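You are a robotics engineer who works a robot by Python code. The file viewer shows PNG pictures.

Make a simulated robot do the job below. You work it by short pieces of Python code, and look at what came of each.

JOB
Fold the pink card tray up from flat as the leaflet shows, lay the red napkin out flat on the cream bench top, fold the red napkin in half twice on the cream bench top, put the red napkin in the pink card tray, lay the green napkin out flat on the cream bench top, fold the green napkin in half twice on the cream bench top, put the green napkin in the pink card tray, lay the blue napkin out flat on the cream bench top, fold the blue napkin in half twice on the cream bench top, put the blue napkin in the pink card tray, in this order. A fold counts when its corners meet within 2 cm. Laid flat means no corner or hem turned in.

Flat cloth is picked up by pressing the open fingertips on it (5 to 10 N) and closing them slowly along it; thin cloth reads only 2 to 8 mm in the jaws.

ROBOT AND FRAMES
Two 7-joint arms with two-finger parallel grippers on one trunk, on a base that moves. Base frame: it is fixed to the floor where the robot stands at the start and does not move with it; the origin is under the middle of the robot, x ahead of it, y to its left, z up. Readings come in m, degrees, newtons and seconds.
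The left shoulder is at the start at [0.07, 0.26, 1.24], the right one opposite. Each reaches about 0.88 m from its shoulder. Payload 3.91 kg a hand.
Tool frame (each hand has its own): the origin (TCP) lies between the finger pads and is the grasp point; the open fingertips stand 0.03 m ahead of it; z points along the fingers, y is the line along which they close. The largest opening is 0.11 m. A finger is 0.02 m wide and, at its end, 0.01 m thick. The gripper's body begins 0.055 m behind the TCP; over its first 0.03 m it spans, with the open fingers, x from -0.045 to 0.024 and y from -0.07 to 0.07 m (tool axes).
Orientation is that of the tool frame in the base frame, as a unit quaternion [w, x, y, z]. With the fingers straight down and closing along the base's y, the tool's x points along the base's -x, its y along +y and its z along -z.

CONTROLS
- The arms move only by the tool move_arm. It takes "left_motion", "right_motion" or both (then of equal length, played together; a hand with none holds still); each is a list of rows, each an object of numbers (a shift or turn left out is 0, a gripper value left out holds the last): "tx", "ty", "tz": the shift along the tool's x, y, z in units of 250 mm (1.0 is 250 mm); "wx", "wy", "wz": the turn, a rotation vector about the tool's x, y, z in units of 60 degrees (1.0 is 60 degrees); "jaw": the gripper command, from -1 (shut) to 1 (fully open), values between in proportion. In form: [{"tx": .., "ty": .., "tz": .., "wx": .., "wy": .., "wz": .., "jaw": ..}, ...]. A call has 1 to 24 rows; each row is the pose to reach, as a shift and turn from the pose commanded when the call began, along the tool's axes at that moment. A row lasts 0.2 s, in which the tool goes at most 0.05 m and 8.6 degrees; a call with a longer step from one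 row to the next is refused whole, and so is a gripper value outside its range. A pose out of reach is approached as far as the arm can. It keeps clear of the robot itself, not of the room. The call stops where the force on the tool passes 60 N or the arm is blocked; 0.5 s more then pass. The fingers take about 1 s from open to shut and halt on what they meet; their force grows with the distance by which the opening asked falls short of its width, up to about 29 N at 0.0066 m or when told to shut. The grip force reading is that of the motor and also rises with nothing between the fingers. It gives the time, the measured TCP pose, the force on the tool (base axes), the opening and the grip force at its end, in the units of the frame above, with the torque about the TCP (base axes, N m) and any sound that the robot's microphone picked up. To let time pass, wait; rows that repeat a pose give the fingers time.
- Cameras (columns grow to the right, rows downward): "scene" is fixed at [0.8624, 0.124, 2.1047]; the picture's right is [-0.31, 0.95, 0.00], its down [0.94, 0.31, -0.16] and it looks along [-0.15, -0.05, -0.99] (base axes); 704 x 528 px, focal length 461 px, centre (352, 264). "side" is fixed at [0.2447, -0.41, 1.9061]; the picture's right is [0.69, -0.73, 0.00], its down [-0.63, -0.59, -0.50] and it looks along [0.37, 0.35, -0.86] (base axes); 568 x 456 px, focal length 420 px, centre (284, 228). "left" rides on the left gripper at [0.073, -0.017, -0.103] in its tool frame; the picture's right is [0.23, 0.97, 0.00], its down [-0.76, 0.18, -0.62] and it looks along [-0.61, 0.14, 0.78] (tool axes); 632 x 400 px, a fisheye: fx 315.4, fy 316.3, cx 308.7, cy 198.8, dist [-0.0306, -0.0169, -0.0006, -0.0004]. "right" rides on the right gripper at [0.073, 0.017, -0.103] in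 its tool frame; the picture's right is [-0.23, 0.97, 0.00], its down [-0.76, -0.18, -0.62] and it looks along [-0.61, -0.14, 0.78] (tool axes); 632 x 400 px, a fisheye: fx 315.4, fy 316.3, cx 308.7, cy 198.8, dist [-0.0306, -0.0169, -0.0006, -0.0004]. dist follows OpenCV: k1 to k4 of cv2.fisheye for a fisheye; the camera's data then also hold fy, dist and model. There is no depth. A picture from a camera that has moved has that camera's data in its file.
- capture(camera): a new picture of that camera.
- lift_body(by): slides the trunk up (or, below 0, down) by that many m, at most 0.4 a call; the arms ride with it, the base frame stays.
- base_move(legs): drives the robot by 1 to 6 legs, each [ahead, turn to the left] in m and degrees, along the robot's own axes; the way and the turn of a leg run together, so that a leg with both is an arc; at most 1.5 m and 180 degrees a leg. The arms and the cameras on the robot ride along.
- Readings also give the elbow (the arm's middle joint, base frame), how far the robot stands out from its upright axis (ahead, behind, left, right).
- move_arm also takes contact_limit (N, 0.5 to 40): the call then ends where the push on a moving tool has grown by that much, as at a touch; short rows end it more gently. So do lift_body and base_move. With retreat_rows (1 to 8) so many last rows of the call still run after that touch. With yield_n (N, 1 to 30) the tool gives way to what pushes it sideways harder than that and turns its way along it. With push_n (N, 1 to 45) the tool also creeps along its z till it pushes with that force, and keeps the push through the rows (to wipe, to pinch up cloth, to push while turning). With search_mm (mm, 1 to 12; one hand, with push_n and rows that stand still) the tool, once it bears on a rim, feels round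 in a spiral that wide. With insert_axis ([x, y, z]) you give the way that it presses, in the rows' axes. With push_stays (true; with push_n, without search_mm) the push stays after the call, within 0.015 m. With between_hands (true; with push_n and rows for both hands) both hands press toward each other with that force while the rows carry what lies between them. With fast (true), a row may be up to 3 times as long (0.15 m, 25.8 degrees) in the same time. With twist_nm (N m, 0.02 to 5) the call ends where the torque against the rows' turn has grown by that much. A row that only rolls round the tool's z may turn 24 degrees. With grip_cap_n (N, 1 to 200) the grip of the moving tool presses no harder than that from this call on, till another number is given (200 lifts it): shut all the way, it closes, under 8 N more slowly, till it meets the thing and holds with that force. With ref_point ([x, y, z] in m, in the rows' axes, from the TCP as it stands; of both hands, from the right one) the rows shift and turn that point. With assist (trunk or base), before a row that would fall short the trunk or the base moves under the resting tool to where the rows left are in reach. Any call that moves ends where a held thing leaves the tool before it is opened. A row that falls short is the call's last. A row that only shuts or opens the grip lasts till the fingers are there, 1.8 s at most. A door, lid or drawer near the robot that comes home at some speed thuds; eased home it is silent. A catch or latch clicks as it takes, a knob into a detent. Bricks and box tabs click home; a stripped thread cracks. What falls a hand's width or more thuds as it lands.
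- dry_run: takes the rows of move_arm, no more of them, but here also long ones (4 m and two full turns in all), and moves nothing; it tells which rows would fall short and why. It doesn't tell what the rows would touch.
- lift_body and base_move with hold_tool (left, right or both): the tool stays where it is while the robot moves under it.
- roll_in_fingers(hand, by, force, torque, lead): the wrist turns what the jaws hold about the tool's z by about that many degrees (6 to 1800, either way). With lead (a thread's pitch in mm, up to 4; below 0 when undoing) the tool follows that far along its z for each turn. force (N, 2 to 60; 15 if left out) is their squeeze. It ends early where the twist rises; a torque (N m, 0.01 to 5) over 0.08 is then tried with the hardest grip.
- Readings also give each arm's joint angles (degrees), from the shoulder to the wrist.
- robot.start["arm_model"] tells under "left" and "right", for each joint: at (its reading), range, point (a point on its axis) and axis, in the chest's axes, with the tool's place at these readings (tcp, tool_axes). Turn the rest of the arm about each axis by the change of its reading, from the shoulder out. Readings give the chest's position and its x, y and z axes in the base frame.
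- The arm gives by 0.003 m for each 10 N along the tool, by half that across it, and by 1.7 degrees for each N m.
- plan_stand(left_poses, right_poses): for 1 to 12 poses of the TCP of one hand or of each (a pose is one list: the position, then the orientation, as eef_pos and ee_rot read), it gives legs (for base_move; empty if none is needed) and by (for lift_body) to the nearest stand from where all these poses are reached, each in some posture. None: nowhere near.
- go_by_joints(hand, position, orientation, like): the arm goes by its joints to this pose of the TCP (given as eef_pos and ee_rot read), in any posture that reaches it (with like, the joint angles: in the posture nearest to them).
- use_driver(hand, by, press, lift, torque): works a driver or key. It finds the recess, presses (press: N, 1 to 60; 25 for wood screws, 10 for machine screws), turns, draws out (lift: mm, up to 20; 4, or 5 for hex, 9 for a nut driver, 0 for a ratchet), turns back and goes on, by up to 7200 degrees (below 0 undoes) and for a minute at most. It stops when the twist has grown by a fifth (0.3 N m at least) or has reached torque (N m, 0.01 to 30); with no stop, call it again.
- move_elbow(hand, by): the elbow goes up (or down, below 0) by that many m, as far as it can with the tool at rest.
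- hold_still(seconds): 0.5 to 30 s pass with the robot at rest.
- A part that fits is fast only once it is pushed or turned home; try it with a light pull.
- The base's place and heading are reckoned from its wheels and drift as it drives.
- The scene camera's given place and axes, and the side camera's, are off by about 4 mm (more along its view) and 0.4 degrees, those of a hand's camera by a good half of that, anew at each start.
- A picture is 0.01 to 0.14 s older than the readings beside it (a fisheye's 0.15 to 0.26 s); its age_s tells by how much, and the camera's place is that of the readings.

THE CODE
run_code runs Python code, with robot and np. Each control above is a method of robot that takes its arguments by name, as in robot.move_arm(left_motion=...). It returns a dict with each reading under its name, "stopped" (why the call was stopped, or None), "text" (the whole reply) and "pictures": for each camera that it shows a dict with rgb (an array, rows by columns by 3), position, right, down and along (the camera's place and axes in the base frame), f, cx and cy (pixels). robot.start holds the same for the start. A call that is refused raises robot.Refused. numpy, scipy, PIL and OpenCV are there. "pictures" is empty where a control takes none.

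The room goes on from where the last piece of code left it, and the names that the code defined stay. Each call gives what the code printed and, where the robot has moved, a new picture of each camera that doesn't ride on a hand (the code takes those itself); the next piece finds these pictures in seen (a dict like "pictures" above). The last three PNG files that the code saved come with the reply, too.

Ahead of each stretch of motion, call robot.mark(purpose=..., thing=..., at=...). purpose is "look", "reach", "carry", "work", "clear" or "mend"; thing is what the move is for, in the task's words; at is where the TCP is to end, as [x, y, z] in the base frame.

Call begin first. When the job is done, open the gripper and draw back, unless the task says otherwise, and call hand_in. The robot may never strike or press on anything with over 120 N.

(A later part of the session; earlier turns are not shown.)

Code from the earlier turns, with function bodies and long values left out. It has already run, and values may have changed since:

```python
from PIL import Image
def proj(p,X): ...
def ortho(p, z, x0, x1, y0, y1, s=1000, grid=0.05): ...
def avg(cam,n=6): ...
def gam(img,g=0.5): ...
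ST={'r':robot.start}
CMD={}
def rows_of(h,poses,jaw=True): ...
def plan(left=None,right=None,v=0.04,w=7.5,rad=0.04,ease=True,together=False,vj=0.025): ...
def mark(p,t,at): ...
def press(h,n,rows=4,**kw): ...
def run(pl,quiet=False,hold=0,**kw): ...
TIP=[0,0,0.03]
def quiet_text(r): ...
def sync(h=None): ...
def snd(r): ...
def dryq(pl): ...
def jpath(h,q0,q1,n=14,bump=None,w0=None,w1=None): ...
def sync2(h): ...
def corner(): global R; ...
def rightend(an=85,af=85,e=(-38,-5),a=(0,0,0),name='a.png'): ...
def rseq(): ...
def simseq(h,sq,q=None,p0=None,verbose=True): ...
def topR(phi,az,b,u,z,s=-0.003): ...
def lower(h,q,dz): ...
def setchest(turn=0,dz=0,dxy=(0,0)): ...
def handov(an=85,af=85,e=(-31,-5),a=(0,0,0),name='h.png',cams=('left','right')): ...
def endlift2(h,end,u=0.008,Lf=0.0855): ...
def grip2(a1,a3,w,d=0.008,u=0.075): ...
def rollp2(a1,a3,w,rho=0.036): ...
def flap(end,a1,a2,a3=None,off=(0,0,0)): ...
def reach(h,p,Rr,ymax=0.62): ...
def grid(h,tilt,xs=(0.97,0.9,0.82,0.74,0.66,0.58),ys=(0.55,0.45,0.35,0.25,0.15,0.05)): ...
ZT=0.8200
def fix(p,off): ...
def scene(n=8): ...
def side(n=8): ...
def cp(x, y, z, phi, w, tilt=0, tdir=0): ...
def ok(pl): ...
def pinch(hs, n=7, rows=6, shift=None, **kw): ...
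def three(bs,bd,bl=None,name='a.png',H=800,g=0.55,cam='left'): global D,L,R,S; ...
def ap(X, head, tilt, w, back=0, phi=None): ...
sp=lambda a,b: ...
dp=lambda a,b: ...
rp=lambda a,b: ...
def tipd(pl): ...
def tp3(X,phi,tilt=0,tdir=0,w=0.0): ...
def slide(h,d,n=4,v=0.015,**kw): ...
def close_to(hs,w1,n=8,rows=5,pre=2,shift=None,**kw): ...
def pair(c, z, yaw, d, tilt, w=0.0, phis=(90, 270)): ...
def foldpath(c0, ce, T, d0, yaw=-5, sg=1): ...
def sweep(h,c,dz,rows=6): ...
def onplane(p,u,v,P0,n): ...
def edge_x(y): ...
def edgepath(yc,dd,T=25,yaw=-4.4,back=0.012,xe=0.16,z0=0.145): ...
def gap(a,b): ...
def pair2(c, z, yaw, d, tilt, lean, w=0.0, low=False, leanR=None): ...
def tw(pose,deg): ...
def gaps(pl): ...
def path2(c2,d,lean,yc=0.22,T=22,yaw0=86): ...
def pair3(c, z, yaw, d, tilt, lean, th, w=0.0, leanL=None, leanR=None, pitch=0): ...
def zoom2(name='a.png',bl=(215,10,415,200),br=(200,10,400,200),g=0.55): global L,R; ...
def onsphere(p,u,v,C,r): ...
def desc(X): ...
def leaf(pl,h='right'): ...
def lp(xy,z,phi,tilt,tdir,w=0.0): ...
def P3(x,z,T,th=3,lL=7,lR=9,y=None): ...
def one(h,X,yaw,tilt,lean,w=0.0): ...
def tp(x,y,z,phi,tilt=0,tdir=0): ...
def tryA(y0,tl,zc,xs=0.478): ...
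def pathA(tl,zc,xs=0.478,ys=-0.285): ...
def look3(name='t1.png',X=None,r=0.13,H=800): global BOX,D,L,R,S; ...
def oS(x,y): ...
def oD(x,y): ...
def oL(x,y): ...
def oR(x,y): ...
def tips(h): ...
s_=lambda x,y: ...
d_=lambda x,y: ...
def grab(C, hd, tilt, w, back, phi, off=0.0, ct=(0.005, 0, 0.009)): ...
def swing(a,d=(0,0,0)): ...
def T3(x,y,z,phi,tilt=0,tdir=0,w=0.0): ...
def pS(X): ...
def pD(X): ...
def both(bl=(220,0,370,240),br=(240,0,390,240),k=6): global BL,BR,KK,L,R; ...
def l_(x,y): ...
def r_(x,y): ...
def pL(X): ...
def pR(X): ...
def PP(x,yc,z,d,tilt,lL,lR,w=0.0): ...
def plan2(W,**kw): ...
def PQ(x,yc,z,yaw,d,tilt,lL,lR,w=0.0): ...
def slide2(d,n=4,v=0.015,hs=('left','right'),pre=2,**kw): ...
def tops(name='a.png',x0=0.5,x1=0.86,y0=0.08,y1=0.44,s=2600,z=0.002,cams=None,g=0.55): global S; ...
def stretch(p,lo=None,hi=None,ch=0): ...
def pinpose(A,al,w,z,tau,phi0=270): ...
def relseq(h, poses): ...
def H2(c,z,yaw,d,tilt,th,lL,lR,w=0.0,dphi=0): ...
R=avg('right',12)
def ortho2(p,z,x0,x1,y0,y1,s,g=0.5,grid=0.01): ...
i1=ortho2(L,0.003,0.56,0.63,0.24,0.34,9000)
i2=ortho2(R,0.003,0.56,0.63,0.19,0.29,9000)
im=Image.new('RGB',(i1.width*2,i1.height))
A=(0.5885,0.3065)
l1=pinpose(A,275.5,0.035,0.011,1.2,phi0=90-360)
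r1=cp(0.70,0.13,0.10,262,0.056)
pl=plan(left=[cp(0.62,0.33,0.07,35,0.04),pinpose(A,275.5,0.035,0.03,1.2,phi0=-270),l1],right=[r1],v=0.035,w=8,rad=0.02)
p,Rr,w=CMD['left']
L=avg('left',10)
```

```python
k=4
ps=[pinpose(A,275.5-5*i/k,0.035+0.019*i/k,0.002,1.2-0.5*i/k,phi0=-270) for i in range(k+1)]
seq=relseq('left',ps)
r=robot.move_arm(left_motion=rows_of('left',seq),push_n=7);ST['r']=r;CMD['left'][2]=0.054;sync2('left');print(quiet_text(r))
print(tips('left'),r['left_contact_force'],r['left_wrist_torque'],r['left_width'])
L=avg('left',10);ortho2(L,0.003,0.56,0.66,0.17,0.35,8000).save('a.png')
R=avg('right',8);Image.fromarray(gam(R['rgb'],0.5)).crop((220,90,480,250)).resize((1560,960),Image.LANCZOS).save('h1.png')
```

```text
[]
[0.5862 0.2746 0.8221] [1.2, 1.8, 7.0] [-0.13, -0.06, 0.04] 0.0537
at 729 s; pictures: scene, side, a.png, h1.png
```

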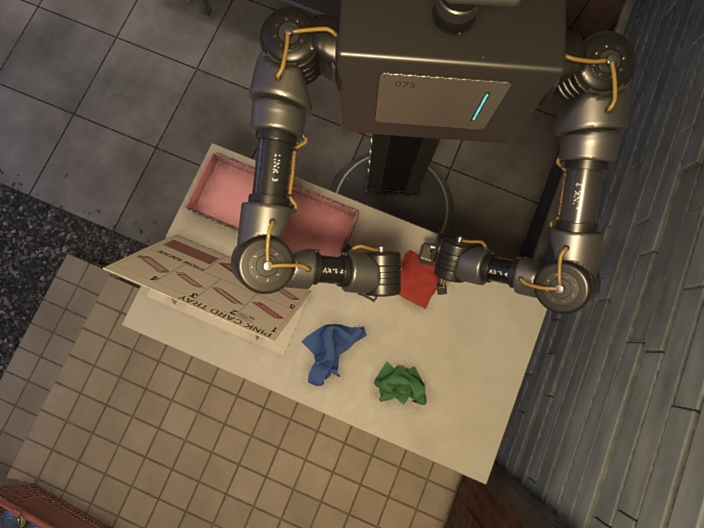

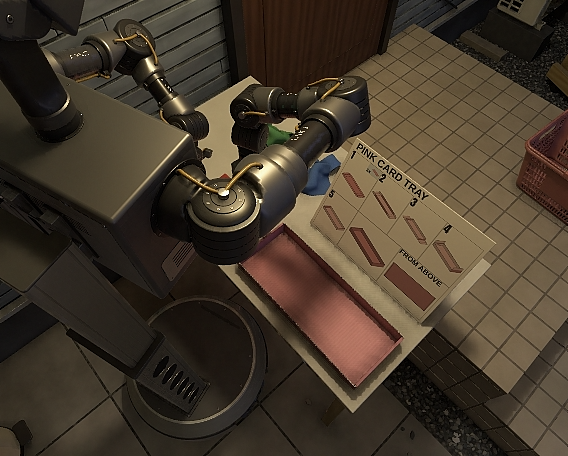

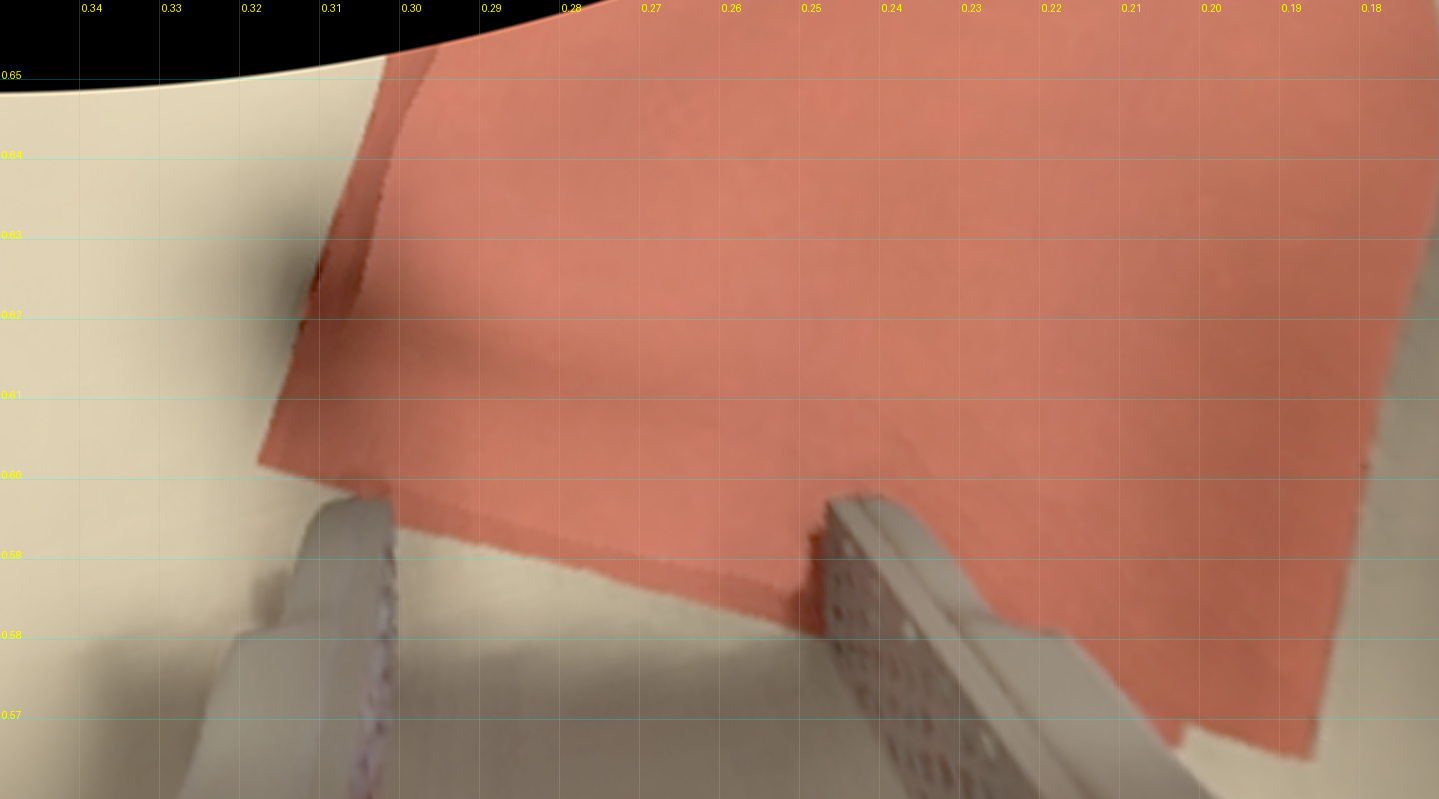

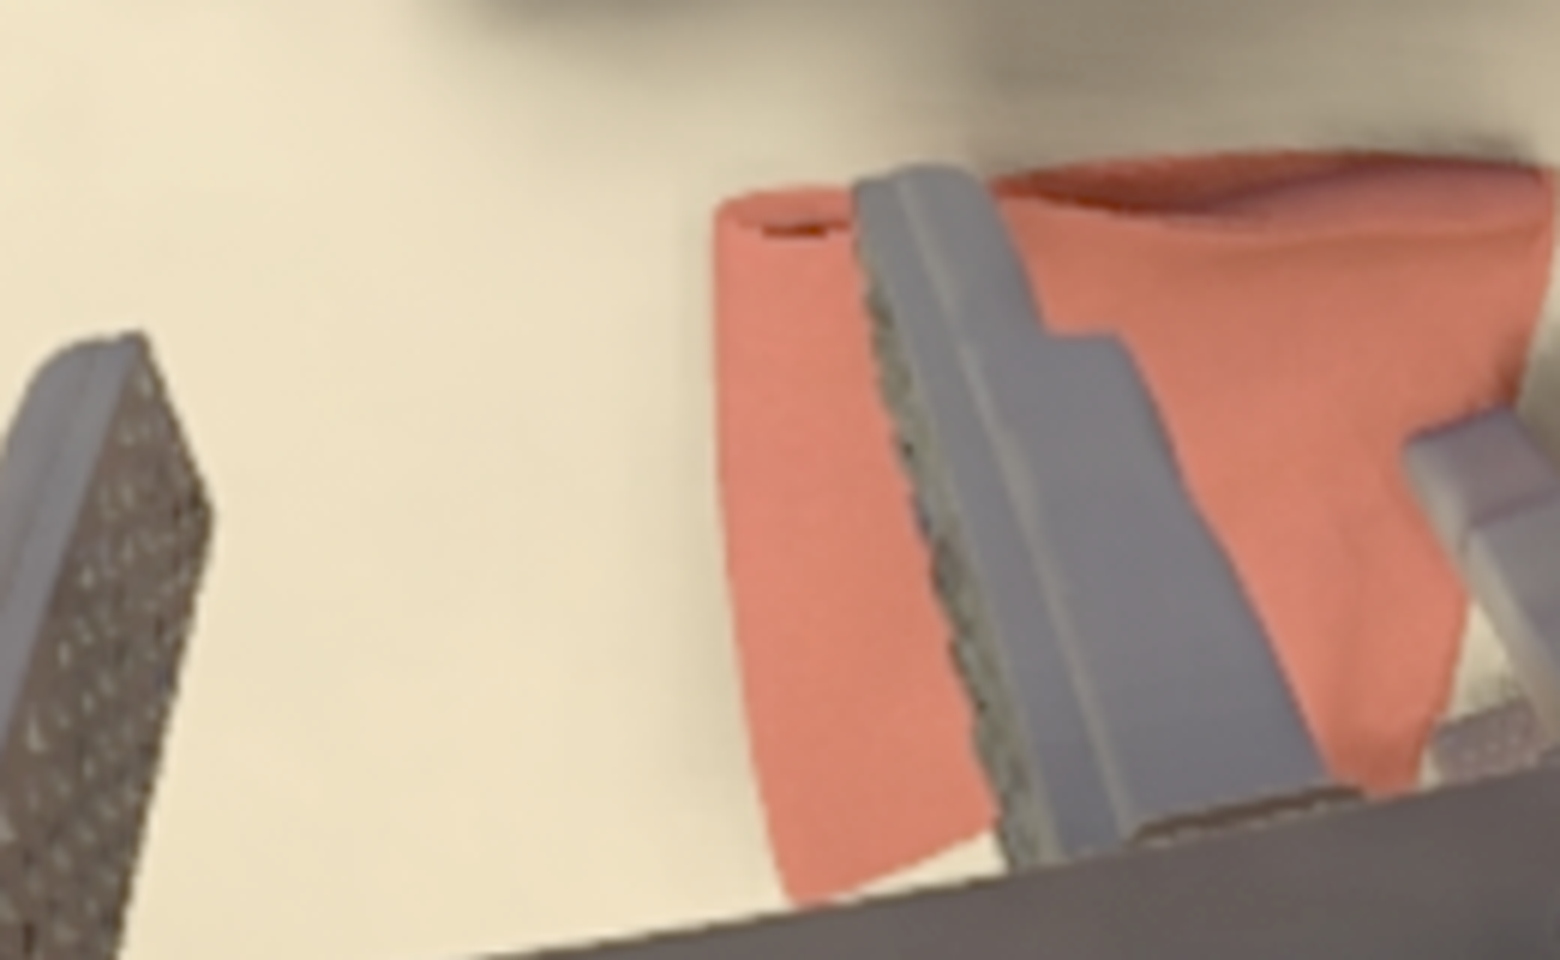

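```python
p,Rr,w=CMD['left']
l1=cp(0.60,0.325,0.055,0,0.054)
pl=plan(left=[(p+[0,0,0.015],Rr,w),l1],v=0.025,rad=0.01)
mark('clear','red napkin',l1[0]);run(pl,quiet=True)
L=avg('left',14);ortho2(L,0.003,0.55,0.69,0.17,0.35,8000).save('a.png')
R=avg('right',8);Image.fromarray(gam(R['rgb'],0.5)).crop((290,90,520,270)).resize((1380,1080),Image.LANCZOS).save('h1.png')
```

```text
at 730 s; pictures: scene, side, a.png, h1.png
```

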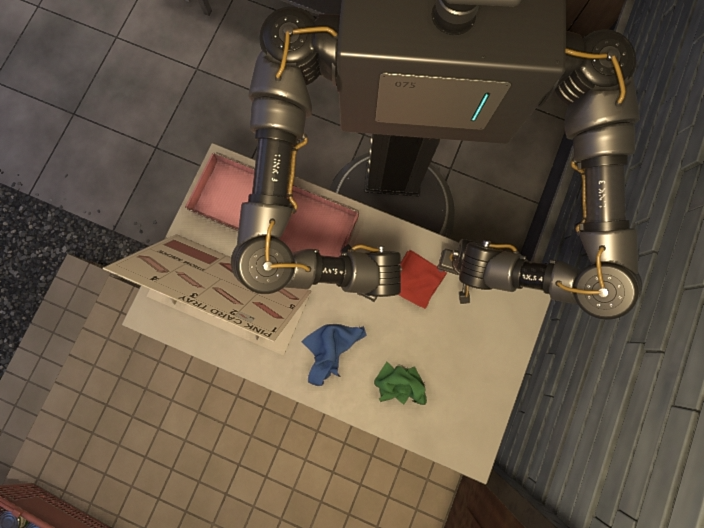

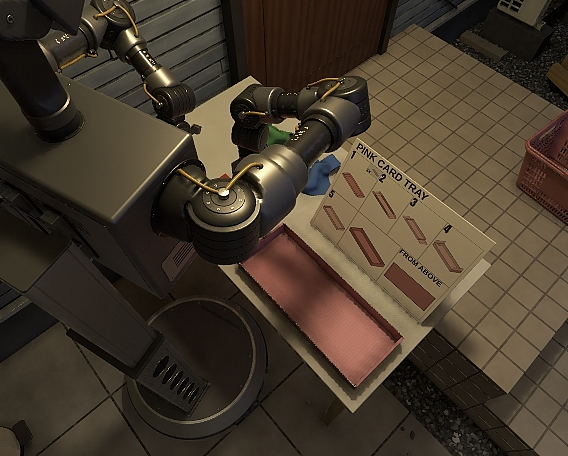

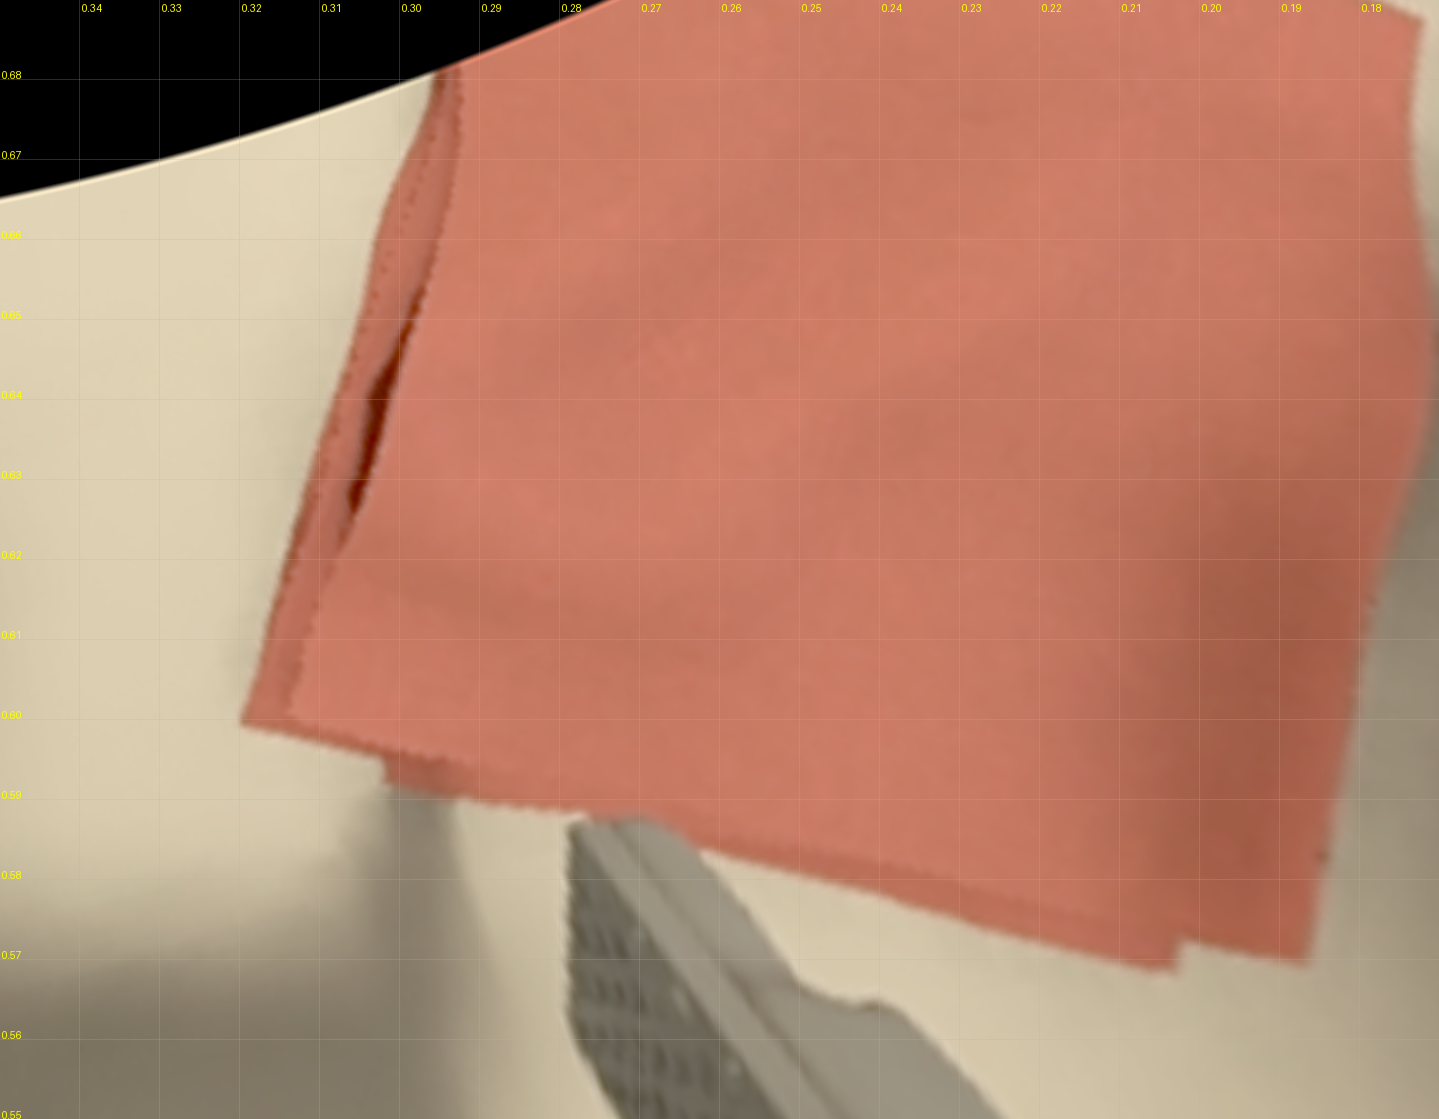

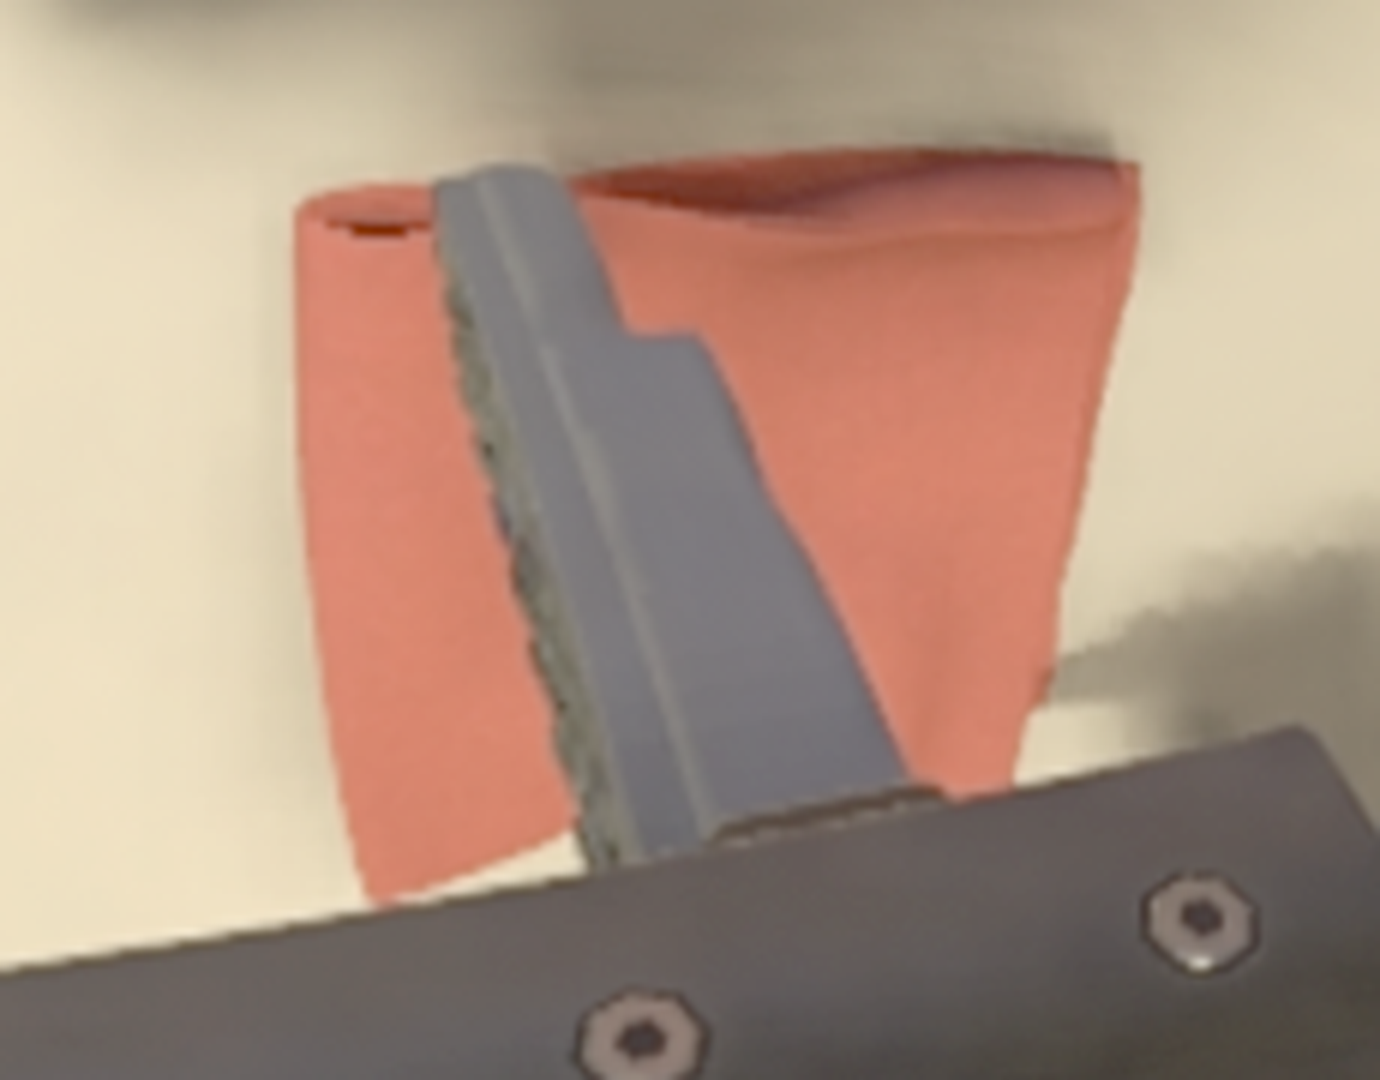

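```python
S=scene(8);ortho2(S,0.004,0.55,0.75,0.15,0.35,5000,0.6,0.02).save('t1.png')
hd=-12;u=np.array([np.cos(np.radians(hd)),np.sin(np.radians(hd))])
Cm=np.array([0.701,0.233]);w=0.048
c=Cm+u*(0.004-(w+0.005)/2)
r1=cp(c[0],c[1],0.016,270+hd,w,-1.3,hd);l1=cp(0.74,0.40,0.14,0,0.054)
pl=plan(left=[cp(0.63,0.36,0.09,0,0.054),l1],right=[cp(0.69,0.17,0.08,260,0.052),cp(c[0],c[1]-0.004,0.04,258,w),r1],v=0.035,w=8,rad=0.02);print(gaps(pl),leaf(pl))
if ok(pl) and gaps(pl)>=0.02:
    mark('reach','red napkin',r1[0]);run(pl)
    R=avg('right',10);L=avg('left',8);print(tips('right'),c)
    i1=ortho2(L,0.003,0.56,0.75,0.15,0.34,5000,0.6,0.01);i2=ortho2(R,0.003,0.56,0.75,0.15,0.34,5000,0.6,0.01)
    im=Image.new('RGB',(i1.width*2,i1.height));im.paste(i1,(0,0));im.paste(i2,(i1.width,0));im.save('a.png')
    Image.fromarray(gam(R['rgb'],0.5)).crop((170,20,530,260)).resize((1440,960),Image.LANCZOS).save('h1.png')
```

```text
0.041 0.21
t 732.3 stopped None {}
left [0.7397 0.4011 0.9901] z [ 0.004  0.002 -1.   ] phi 0.5 F [-0.6, -0.7, 0.3] w 0.054 g 0.0 
    q [93.7, 19.9, -122.5, 97.2, -58.6, -0.5, -26.9] el [0.6191, 0.5631, 1.3777]
right [0.6787 0.2378 0.8677] z [-0.017  0.002 -1.   ] phi -102.0 F [0.7, 0.2, -0.7] w 0.0481 g 0.1 
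    q [70.3, -8.5, -114.4, 76.2, -64.6, -12.9, 111.2] el [0.7279, 0.0319, 1.2386]
[0.6782 0.2379 0.8377] [0.679  0.2377]
at 732 s; pictures: scene, side, t1.png, a.png, h1.png
```

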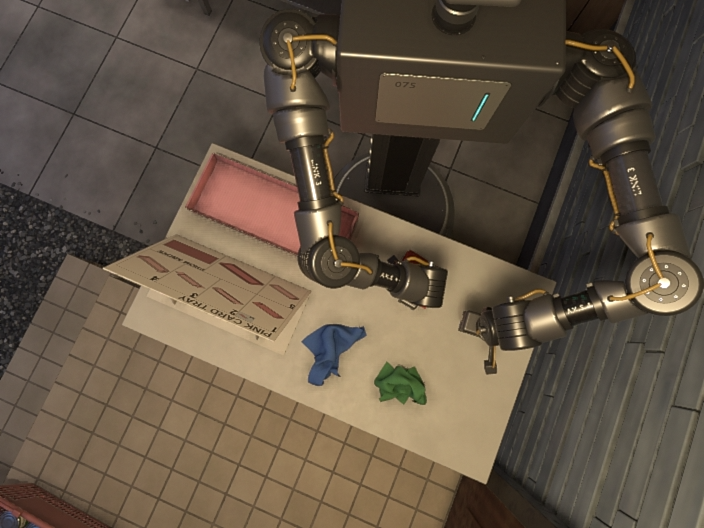

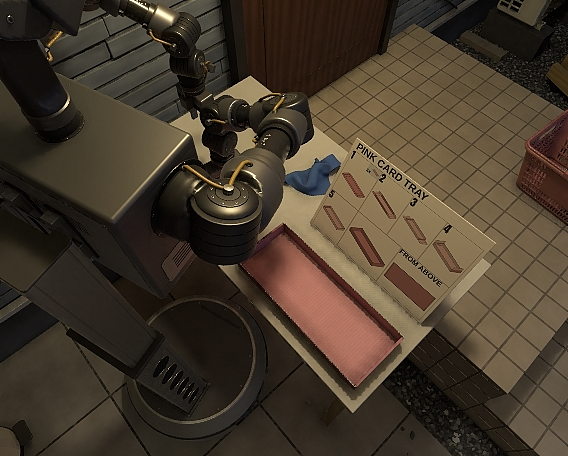

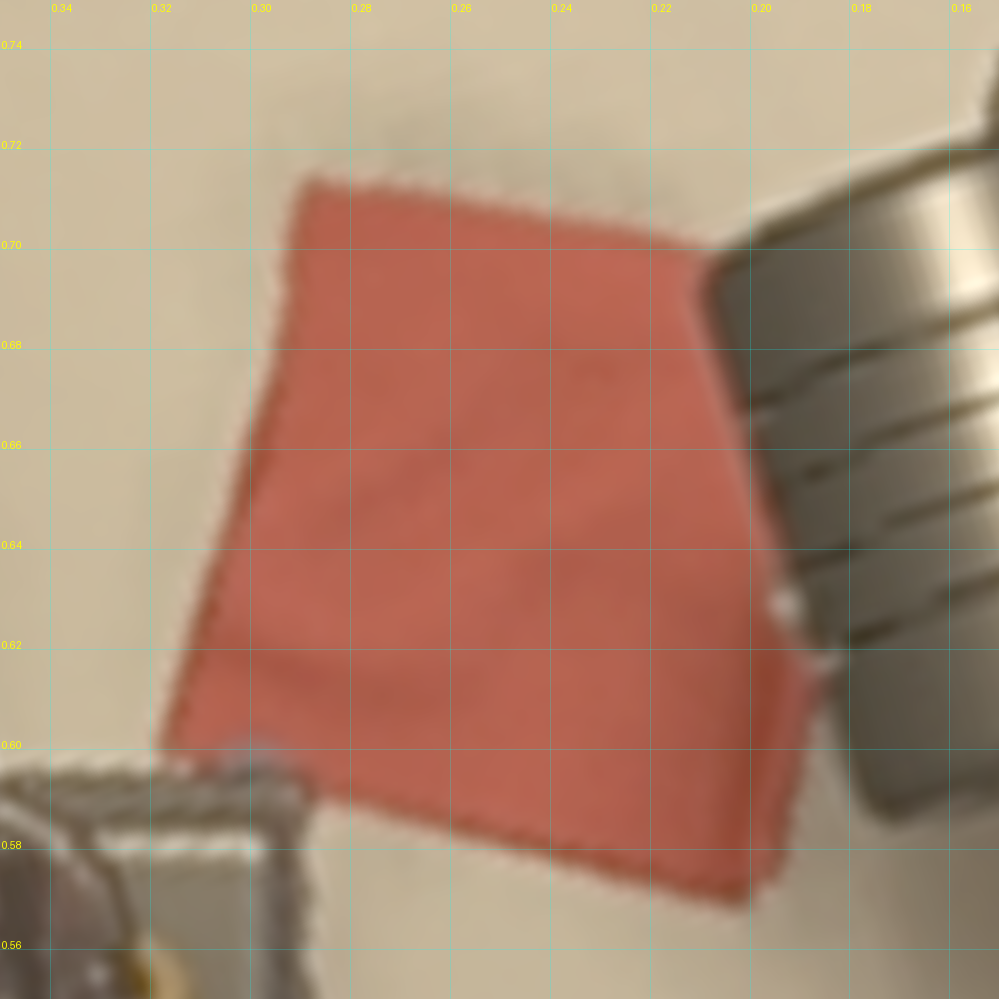

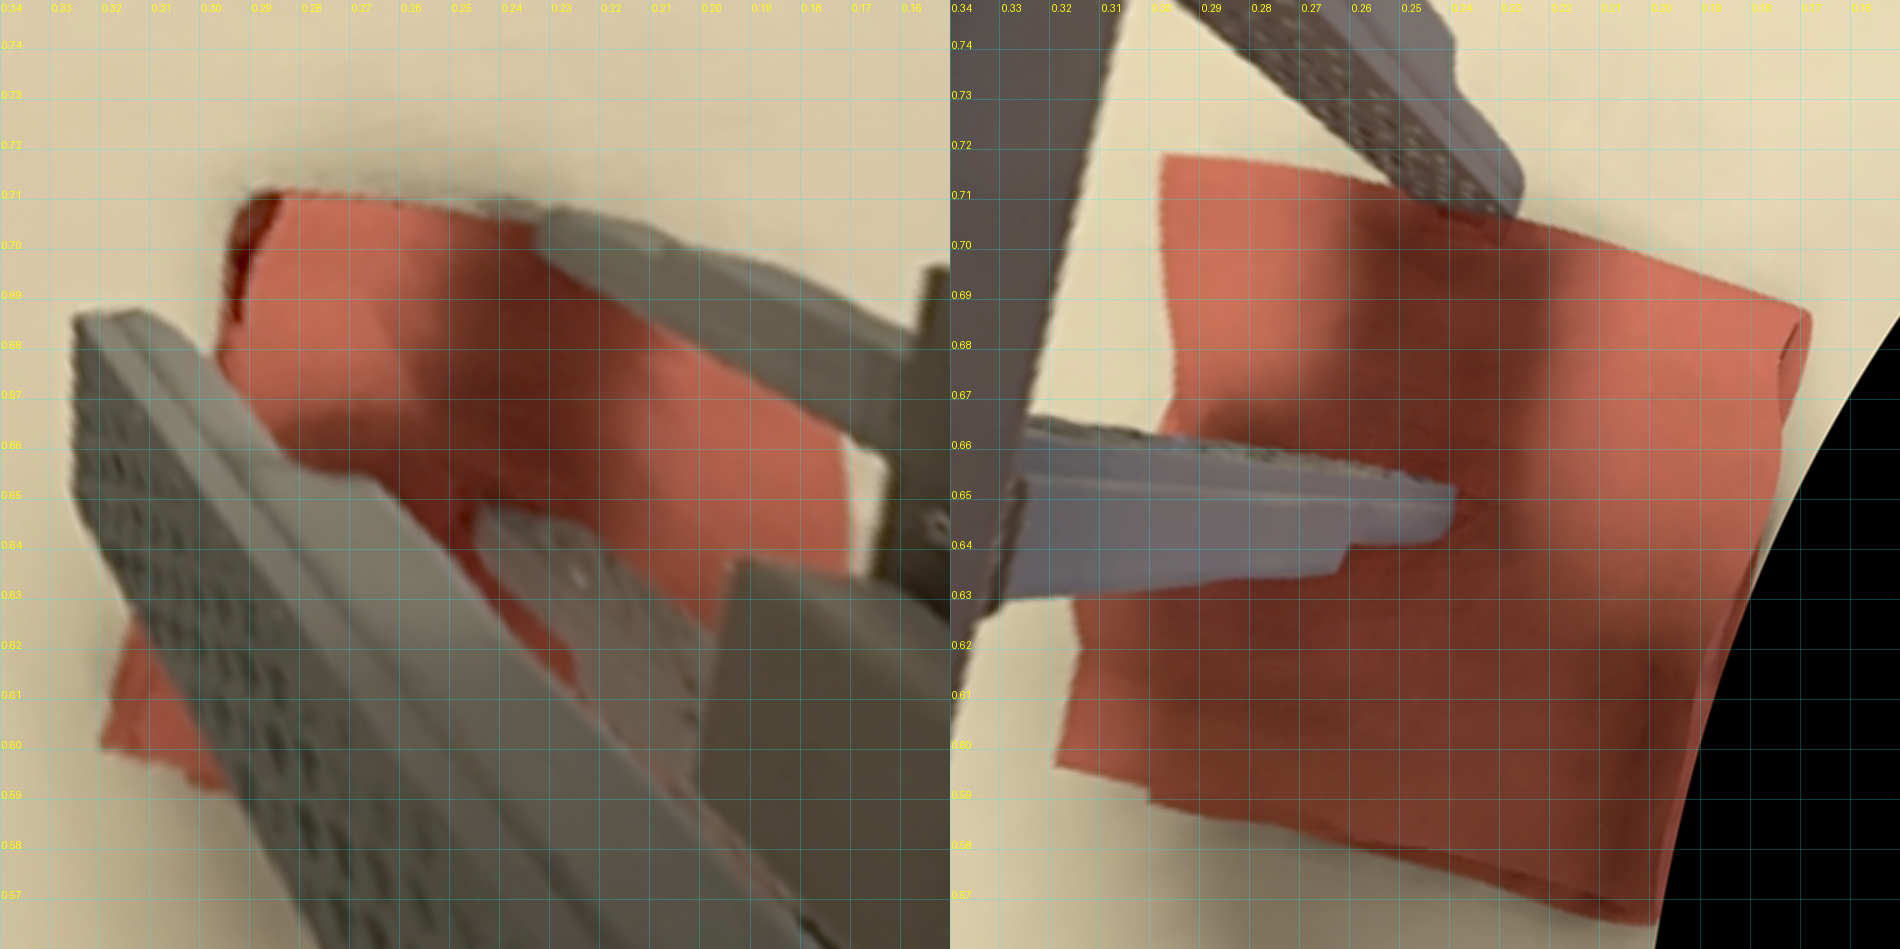

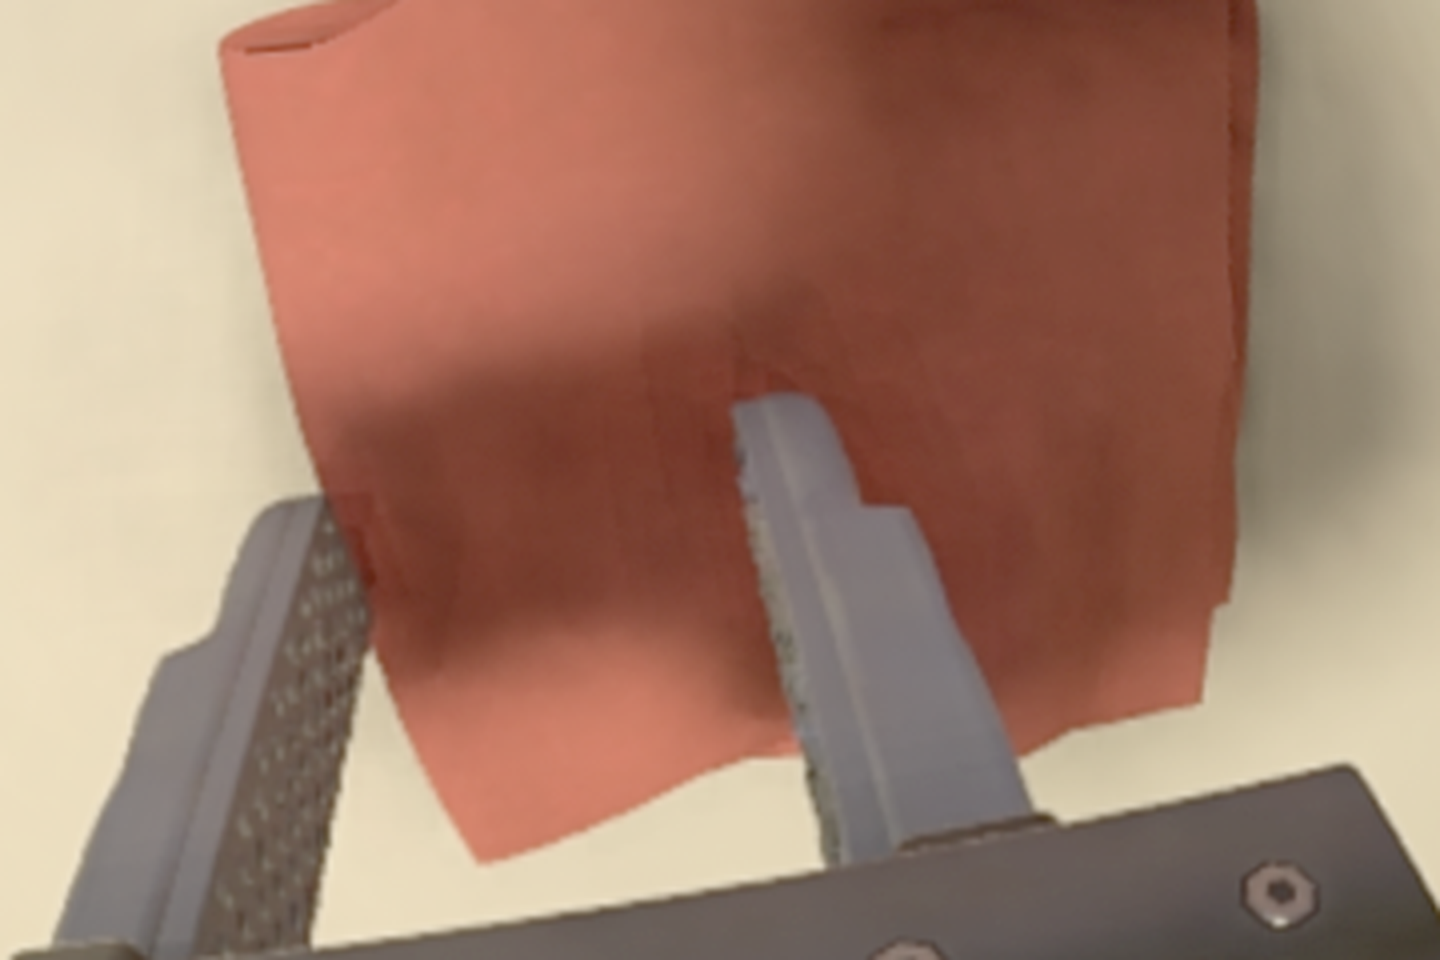

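```python
c2=c+u*0.007
mark('reach','red napkin',cp(c2[0],c2[1],0.003,258,w)[0])
run(plan(right=[cp(c2[0],c2[1],0.016,258,w,-1.3,hd),cp(c2[0],c2[1],0.0035,258,w,-1.3,hd)],v=0.012,rad=0.004),quiet=True)
close_to('right',0.024,9,4,pre=3,shift={'right':[-u[0]*0.012,-u[1]*0.012,0]})
r=ST['r'];print(tips('right'),r['right_contact_force'],r['right_wrist_torque'],r['right_width'],r['right_finger_force'])
R=avg('right',8);L=avg('left',8)
Image.fromarray(gam(R['rgb'],0.5)).crop((170,0,530,260)).resize((1440,1040),Image.LANCZOS).save('h1.png')
uu,vv=proj(L,np.array([0.66,0.245,ZT]));Image.fromarray(gam(L['rgb'],0.5)).crop((int(uu-90),int(vv-75),int(uu+90),int(vv+75))).resize((1260,1050),Image.LANCZOS).save('a.png')
```

```text
[0.6749 0.2398 0.8211] [2.3, -0.3, 8.8] [0.04, 0.06, -0.04] 0.0227 0.4
at 735 s; pictures: scene, side, h1.png, a.png
```

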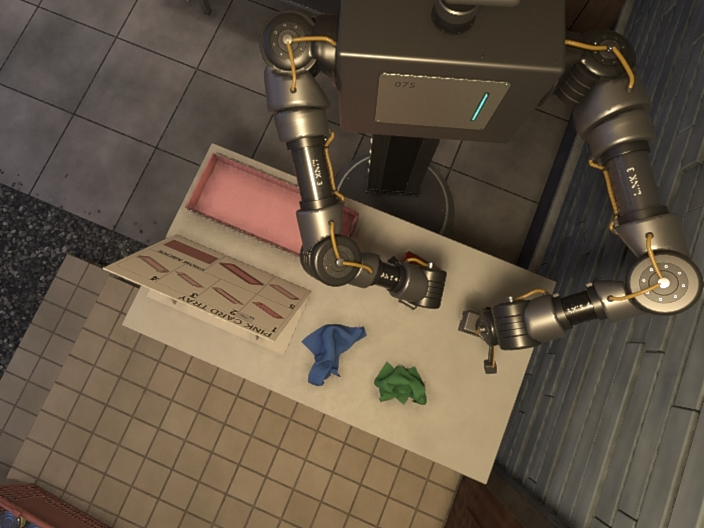

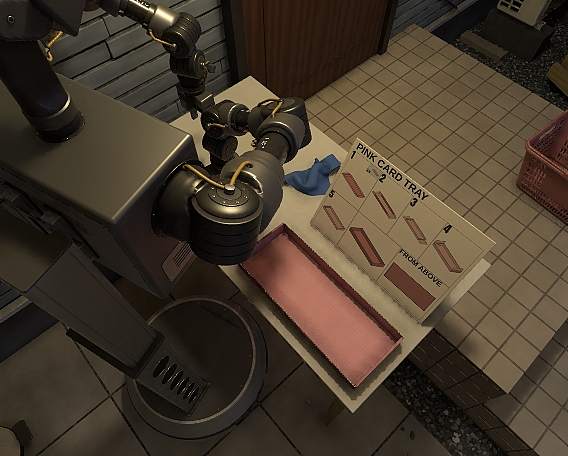

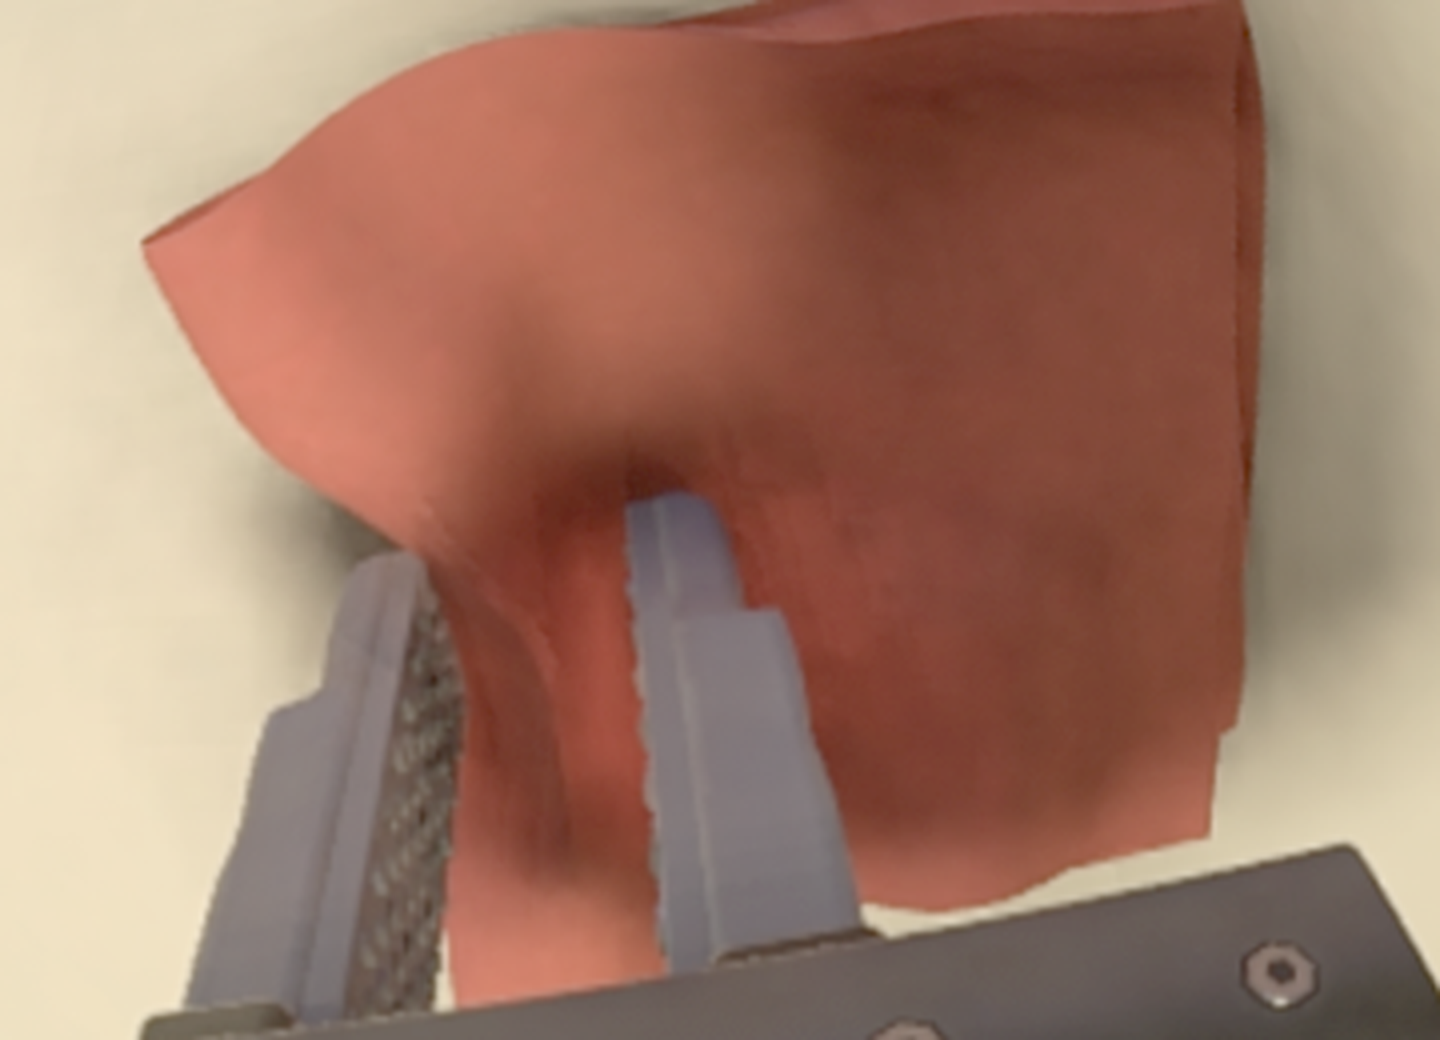

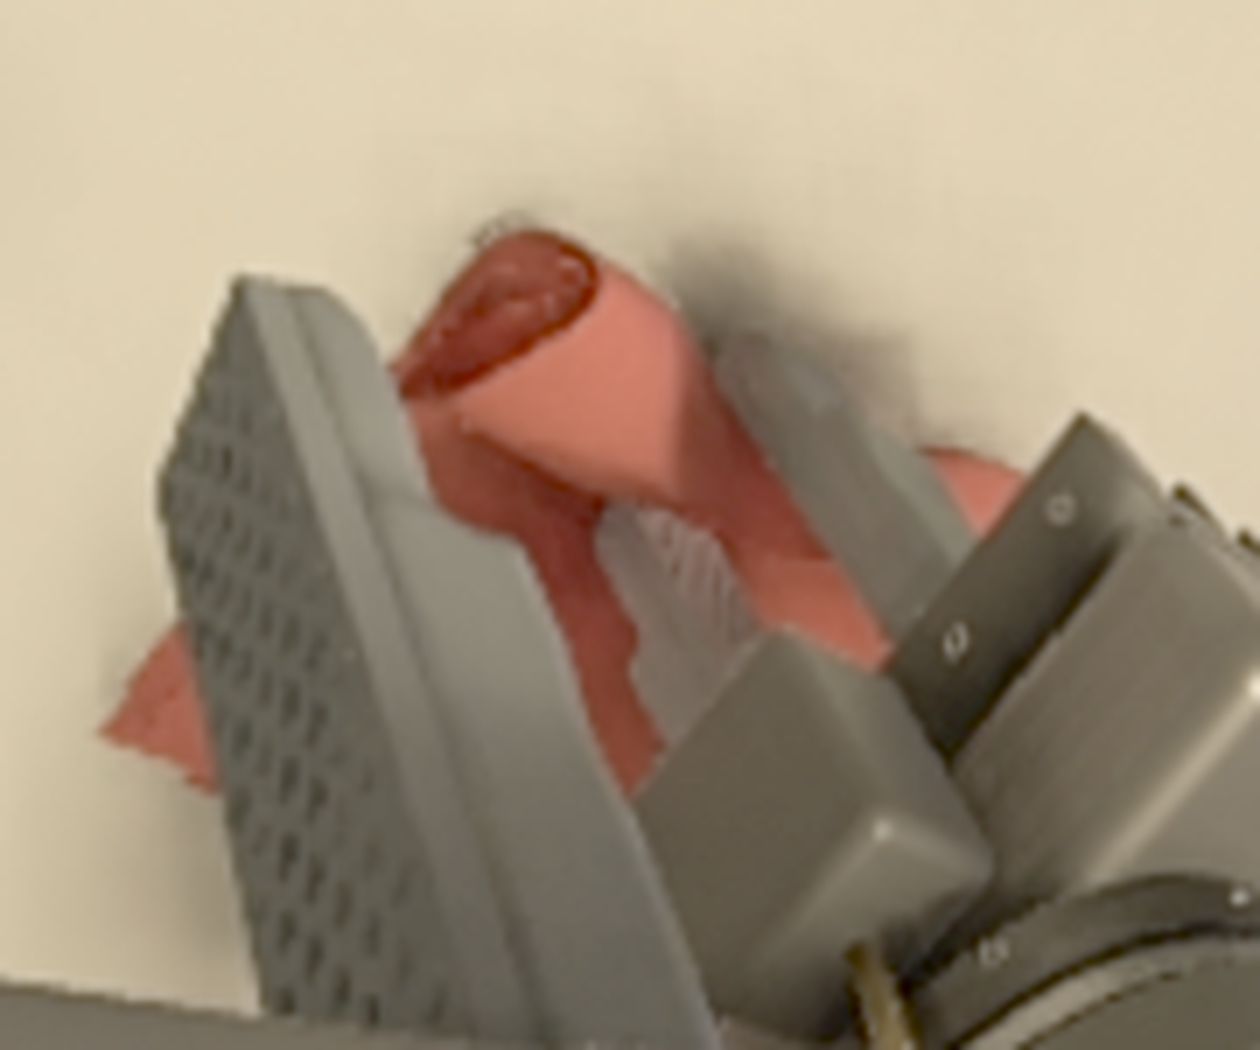

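```python
p,Rr,w_=CMD['right'];sh=np.array([-u[0],-u[1],0])*0.010
seq=[(p+sh*(i+1)/4,Rr,w_*(1-(i+1)/4)) for i in range(4)]+[(p+sh,Rr,0.0)]
r=robot.move_arm(right_motion=rows_of('right',seq),push_n=9);ST['r']=r;CMD['right'][2]=0.0;sync2('right')
print(tips('right'),r['right_contact_force'],r['right_wrist_torque'],r['right_width'],r['right_finger_force'])
R=avg('right',8);L=avg('left',8)
Image.fromarray(gam(R['rgb'],0.5)).crop((170,0,530,260)).resize((1440,1040),Image.LANCZOS).save('h1.png')
Image.fromarray(gam(L['rgb'],0.5)).crop((int(uu-90),int(vv-75),int(uu+90),int(vv+75))).resize((1260,1050),Image.LANCZOS).save('a.png')
```

```text
[0.6649 0.2417 0.822 ] [1.4, -0.5, 8.4] [0.03, -0.03, -0.02] 0.0055 8.0
at 736 s; pictures: scene, side, h1.png, a.png
```

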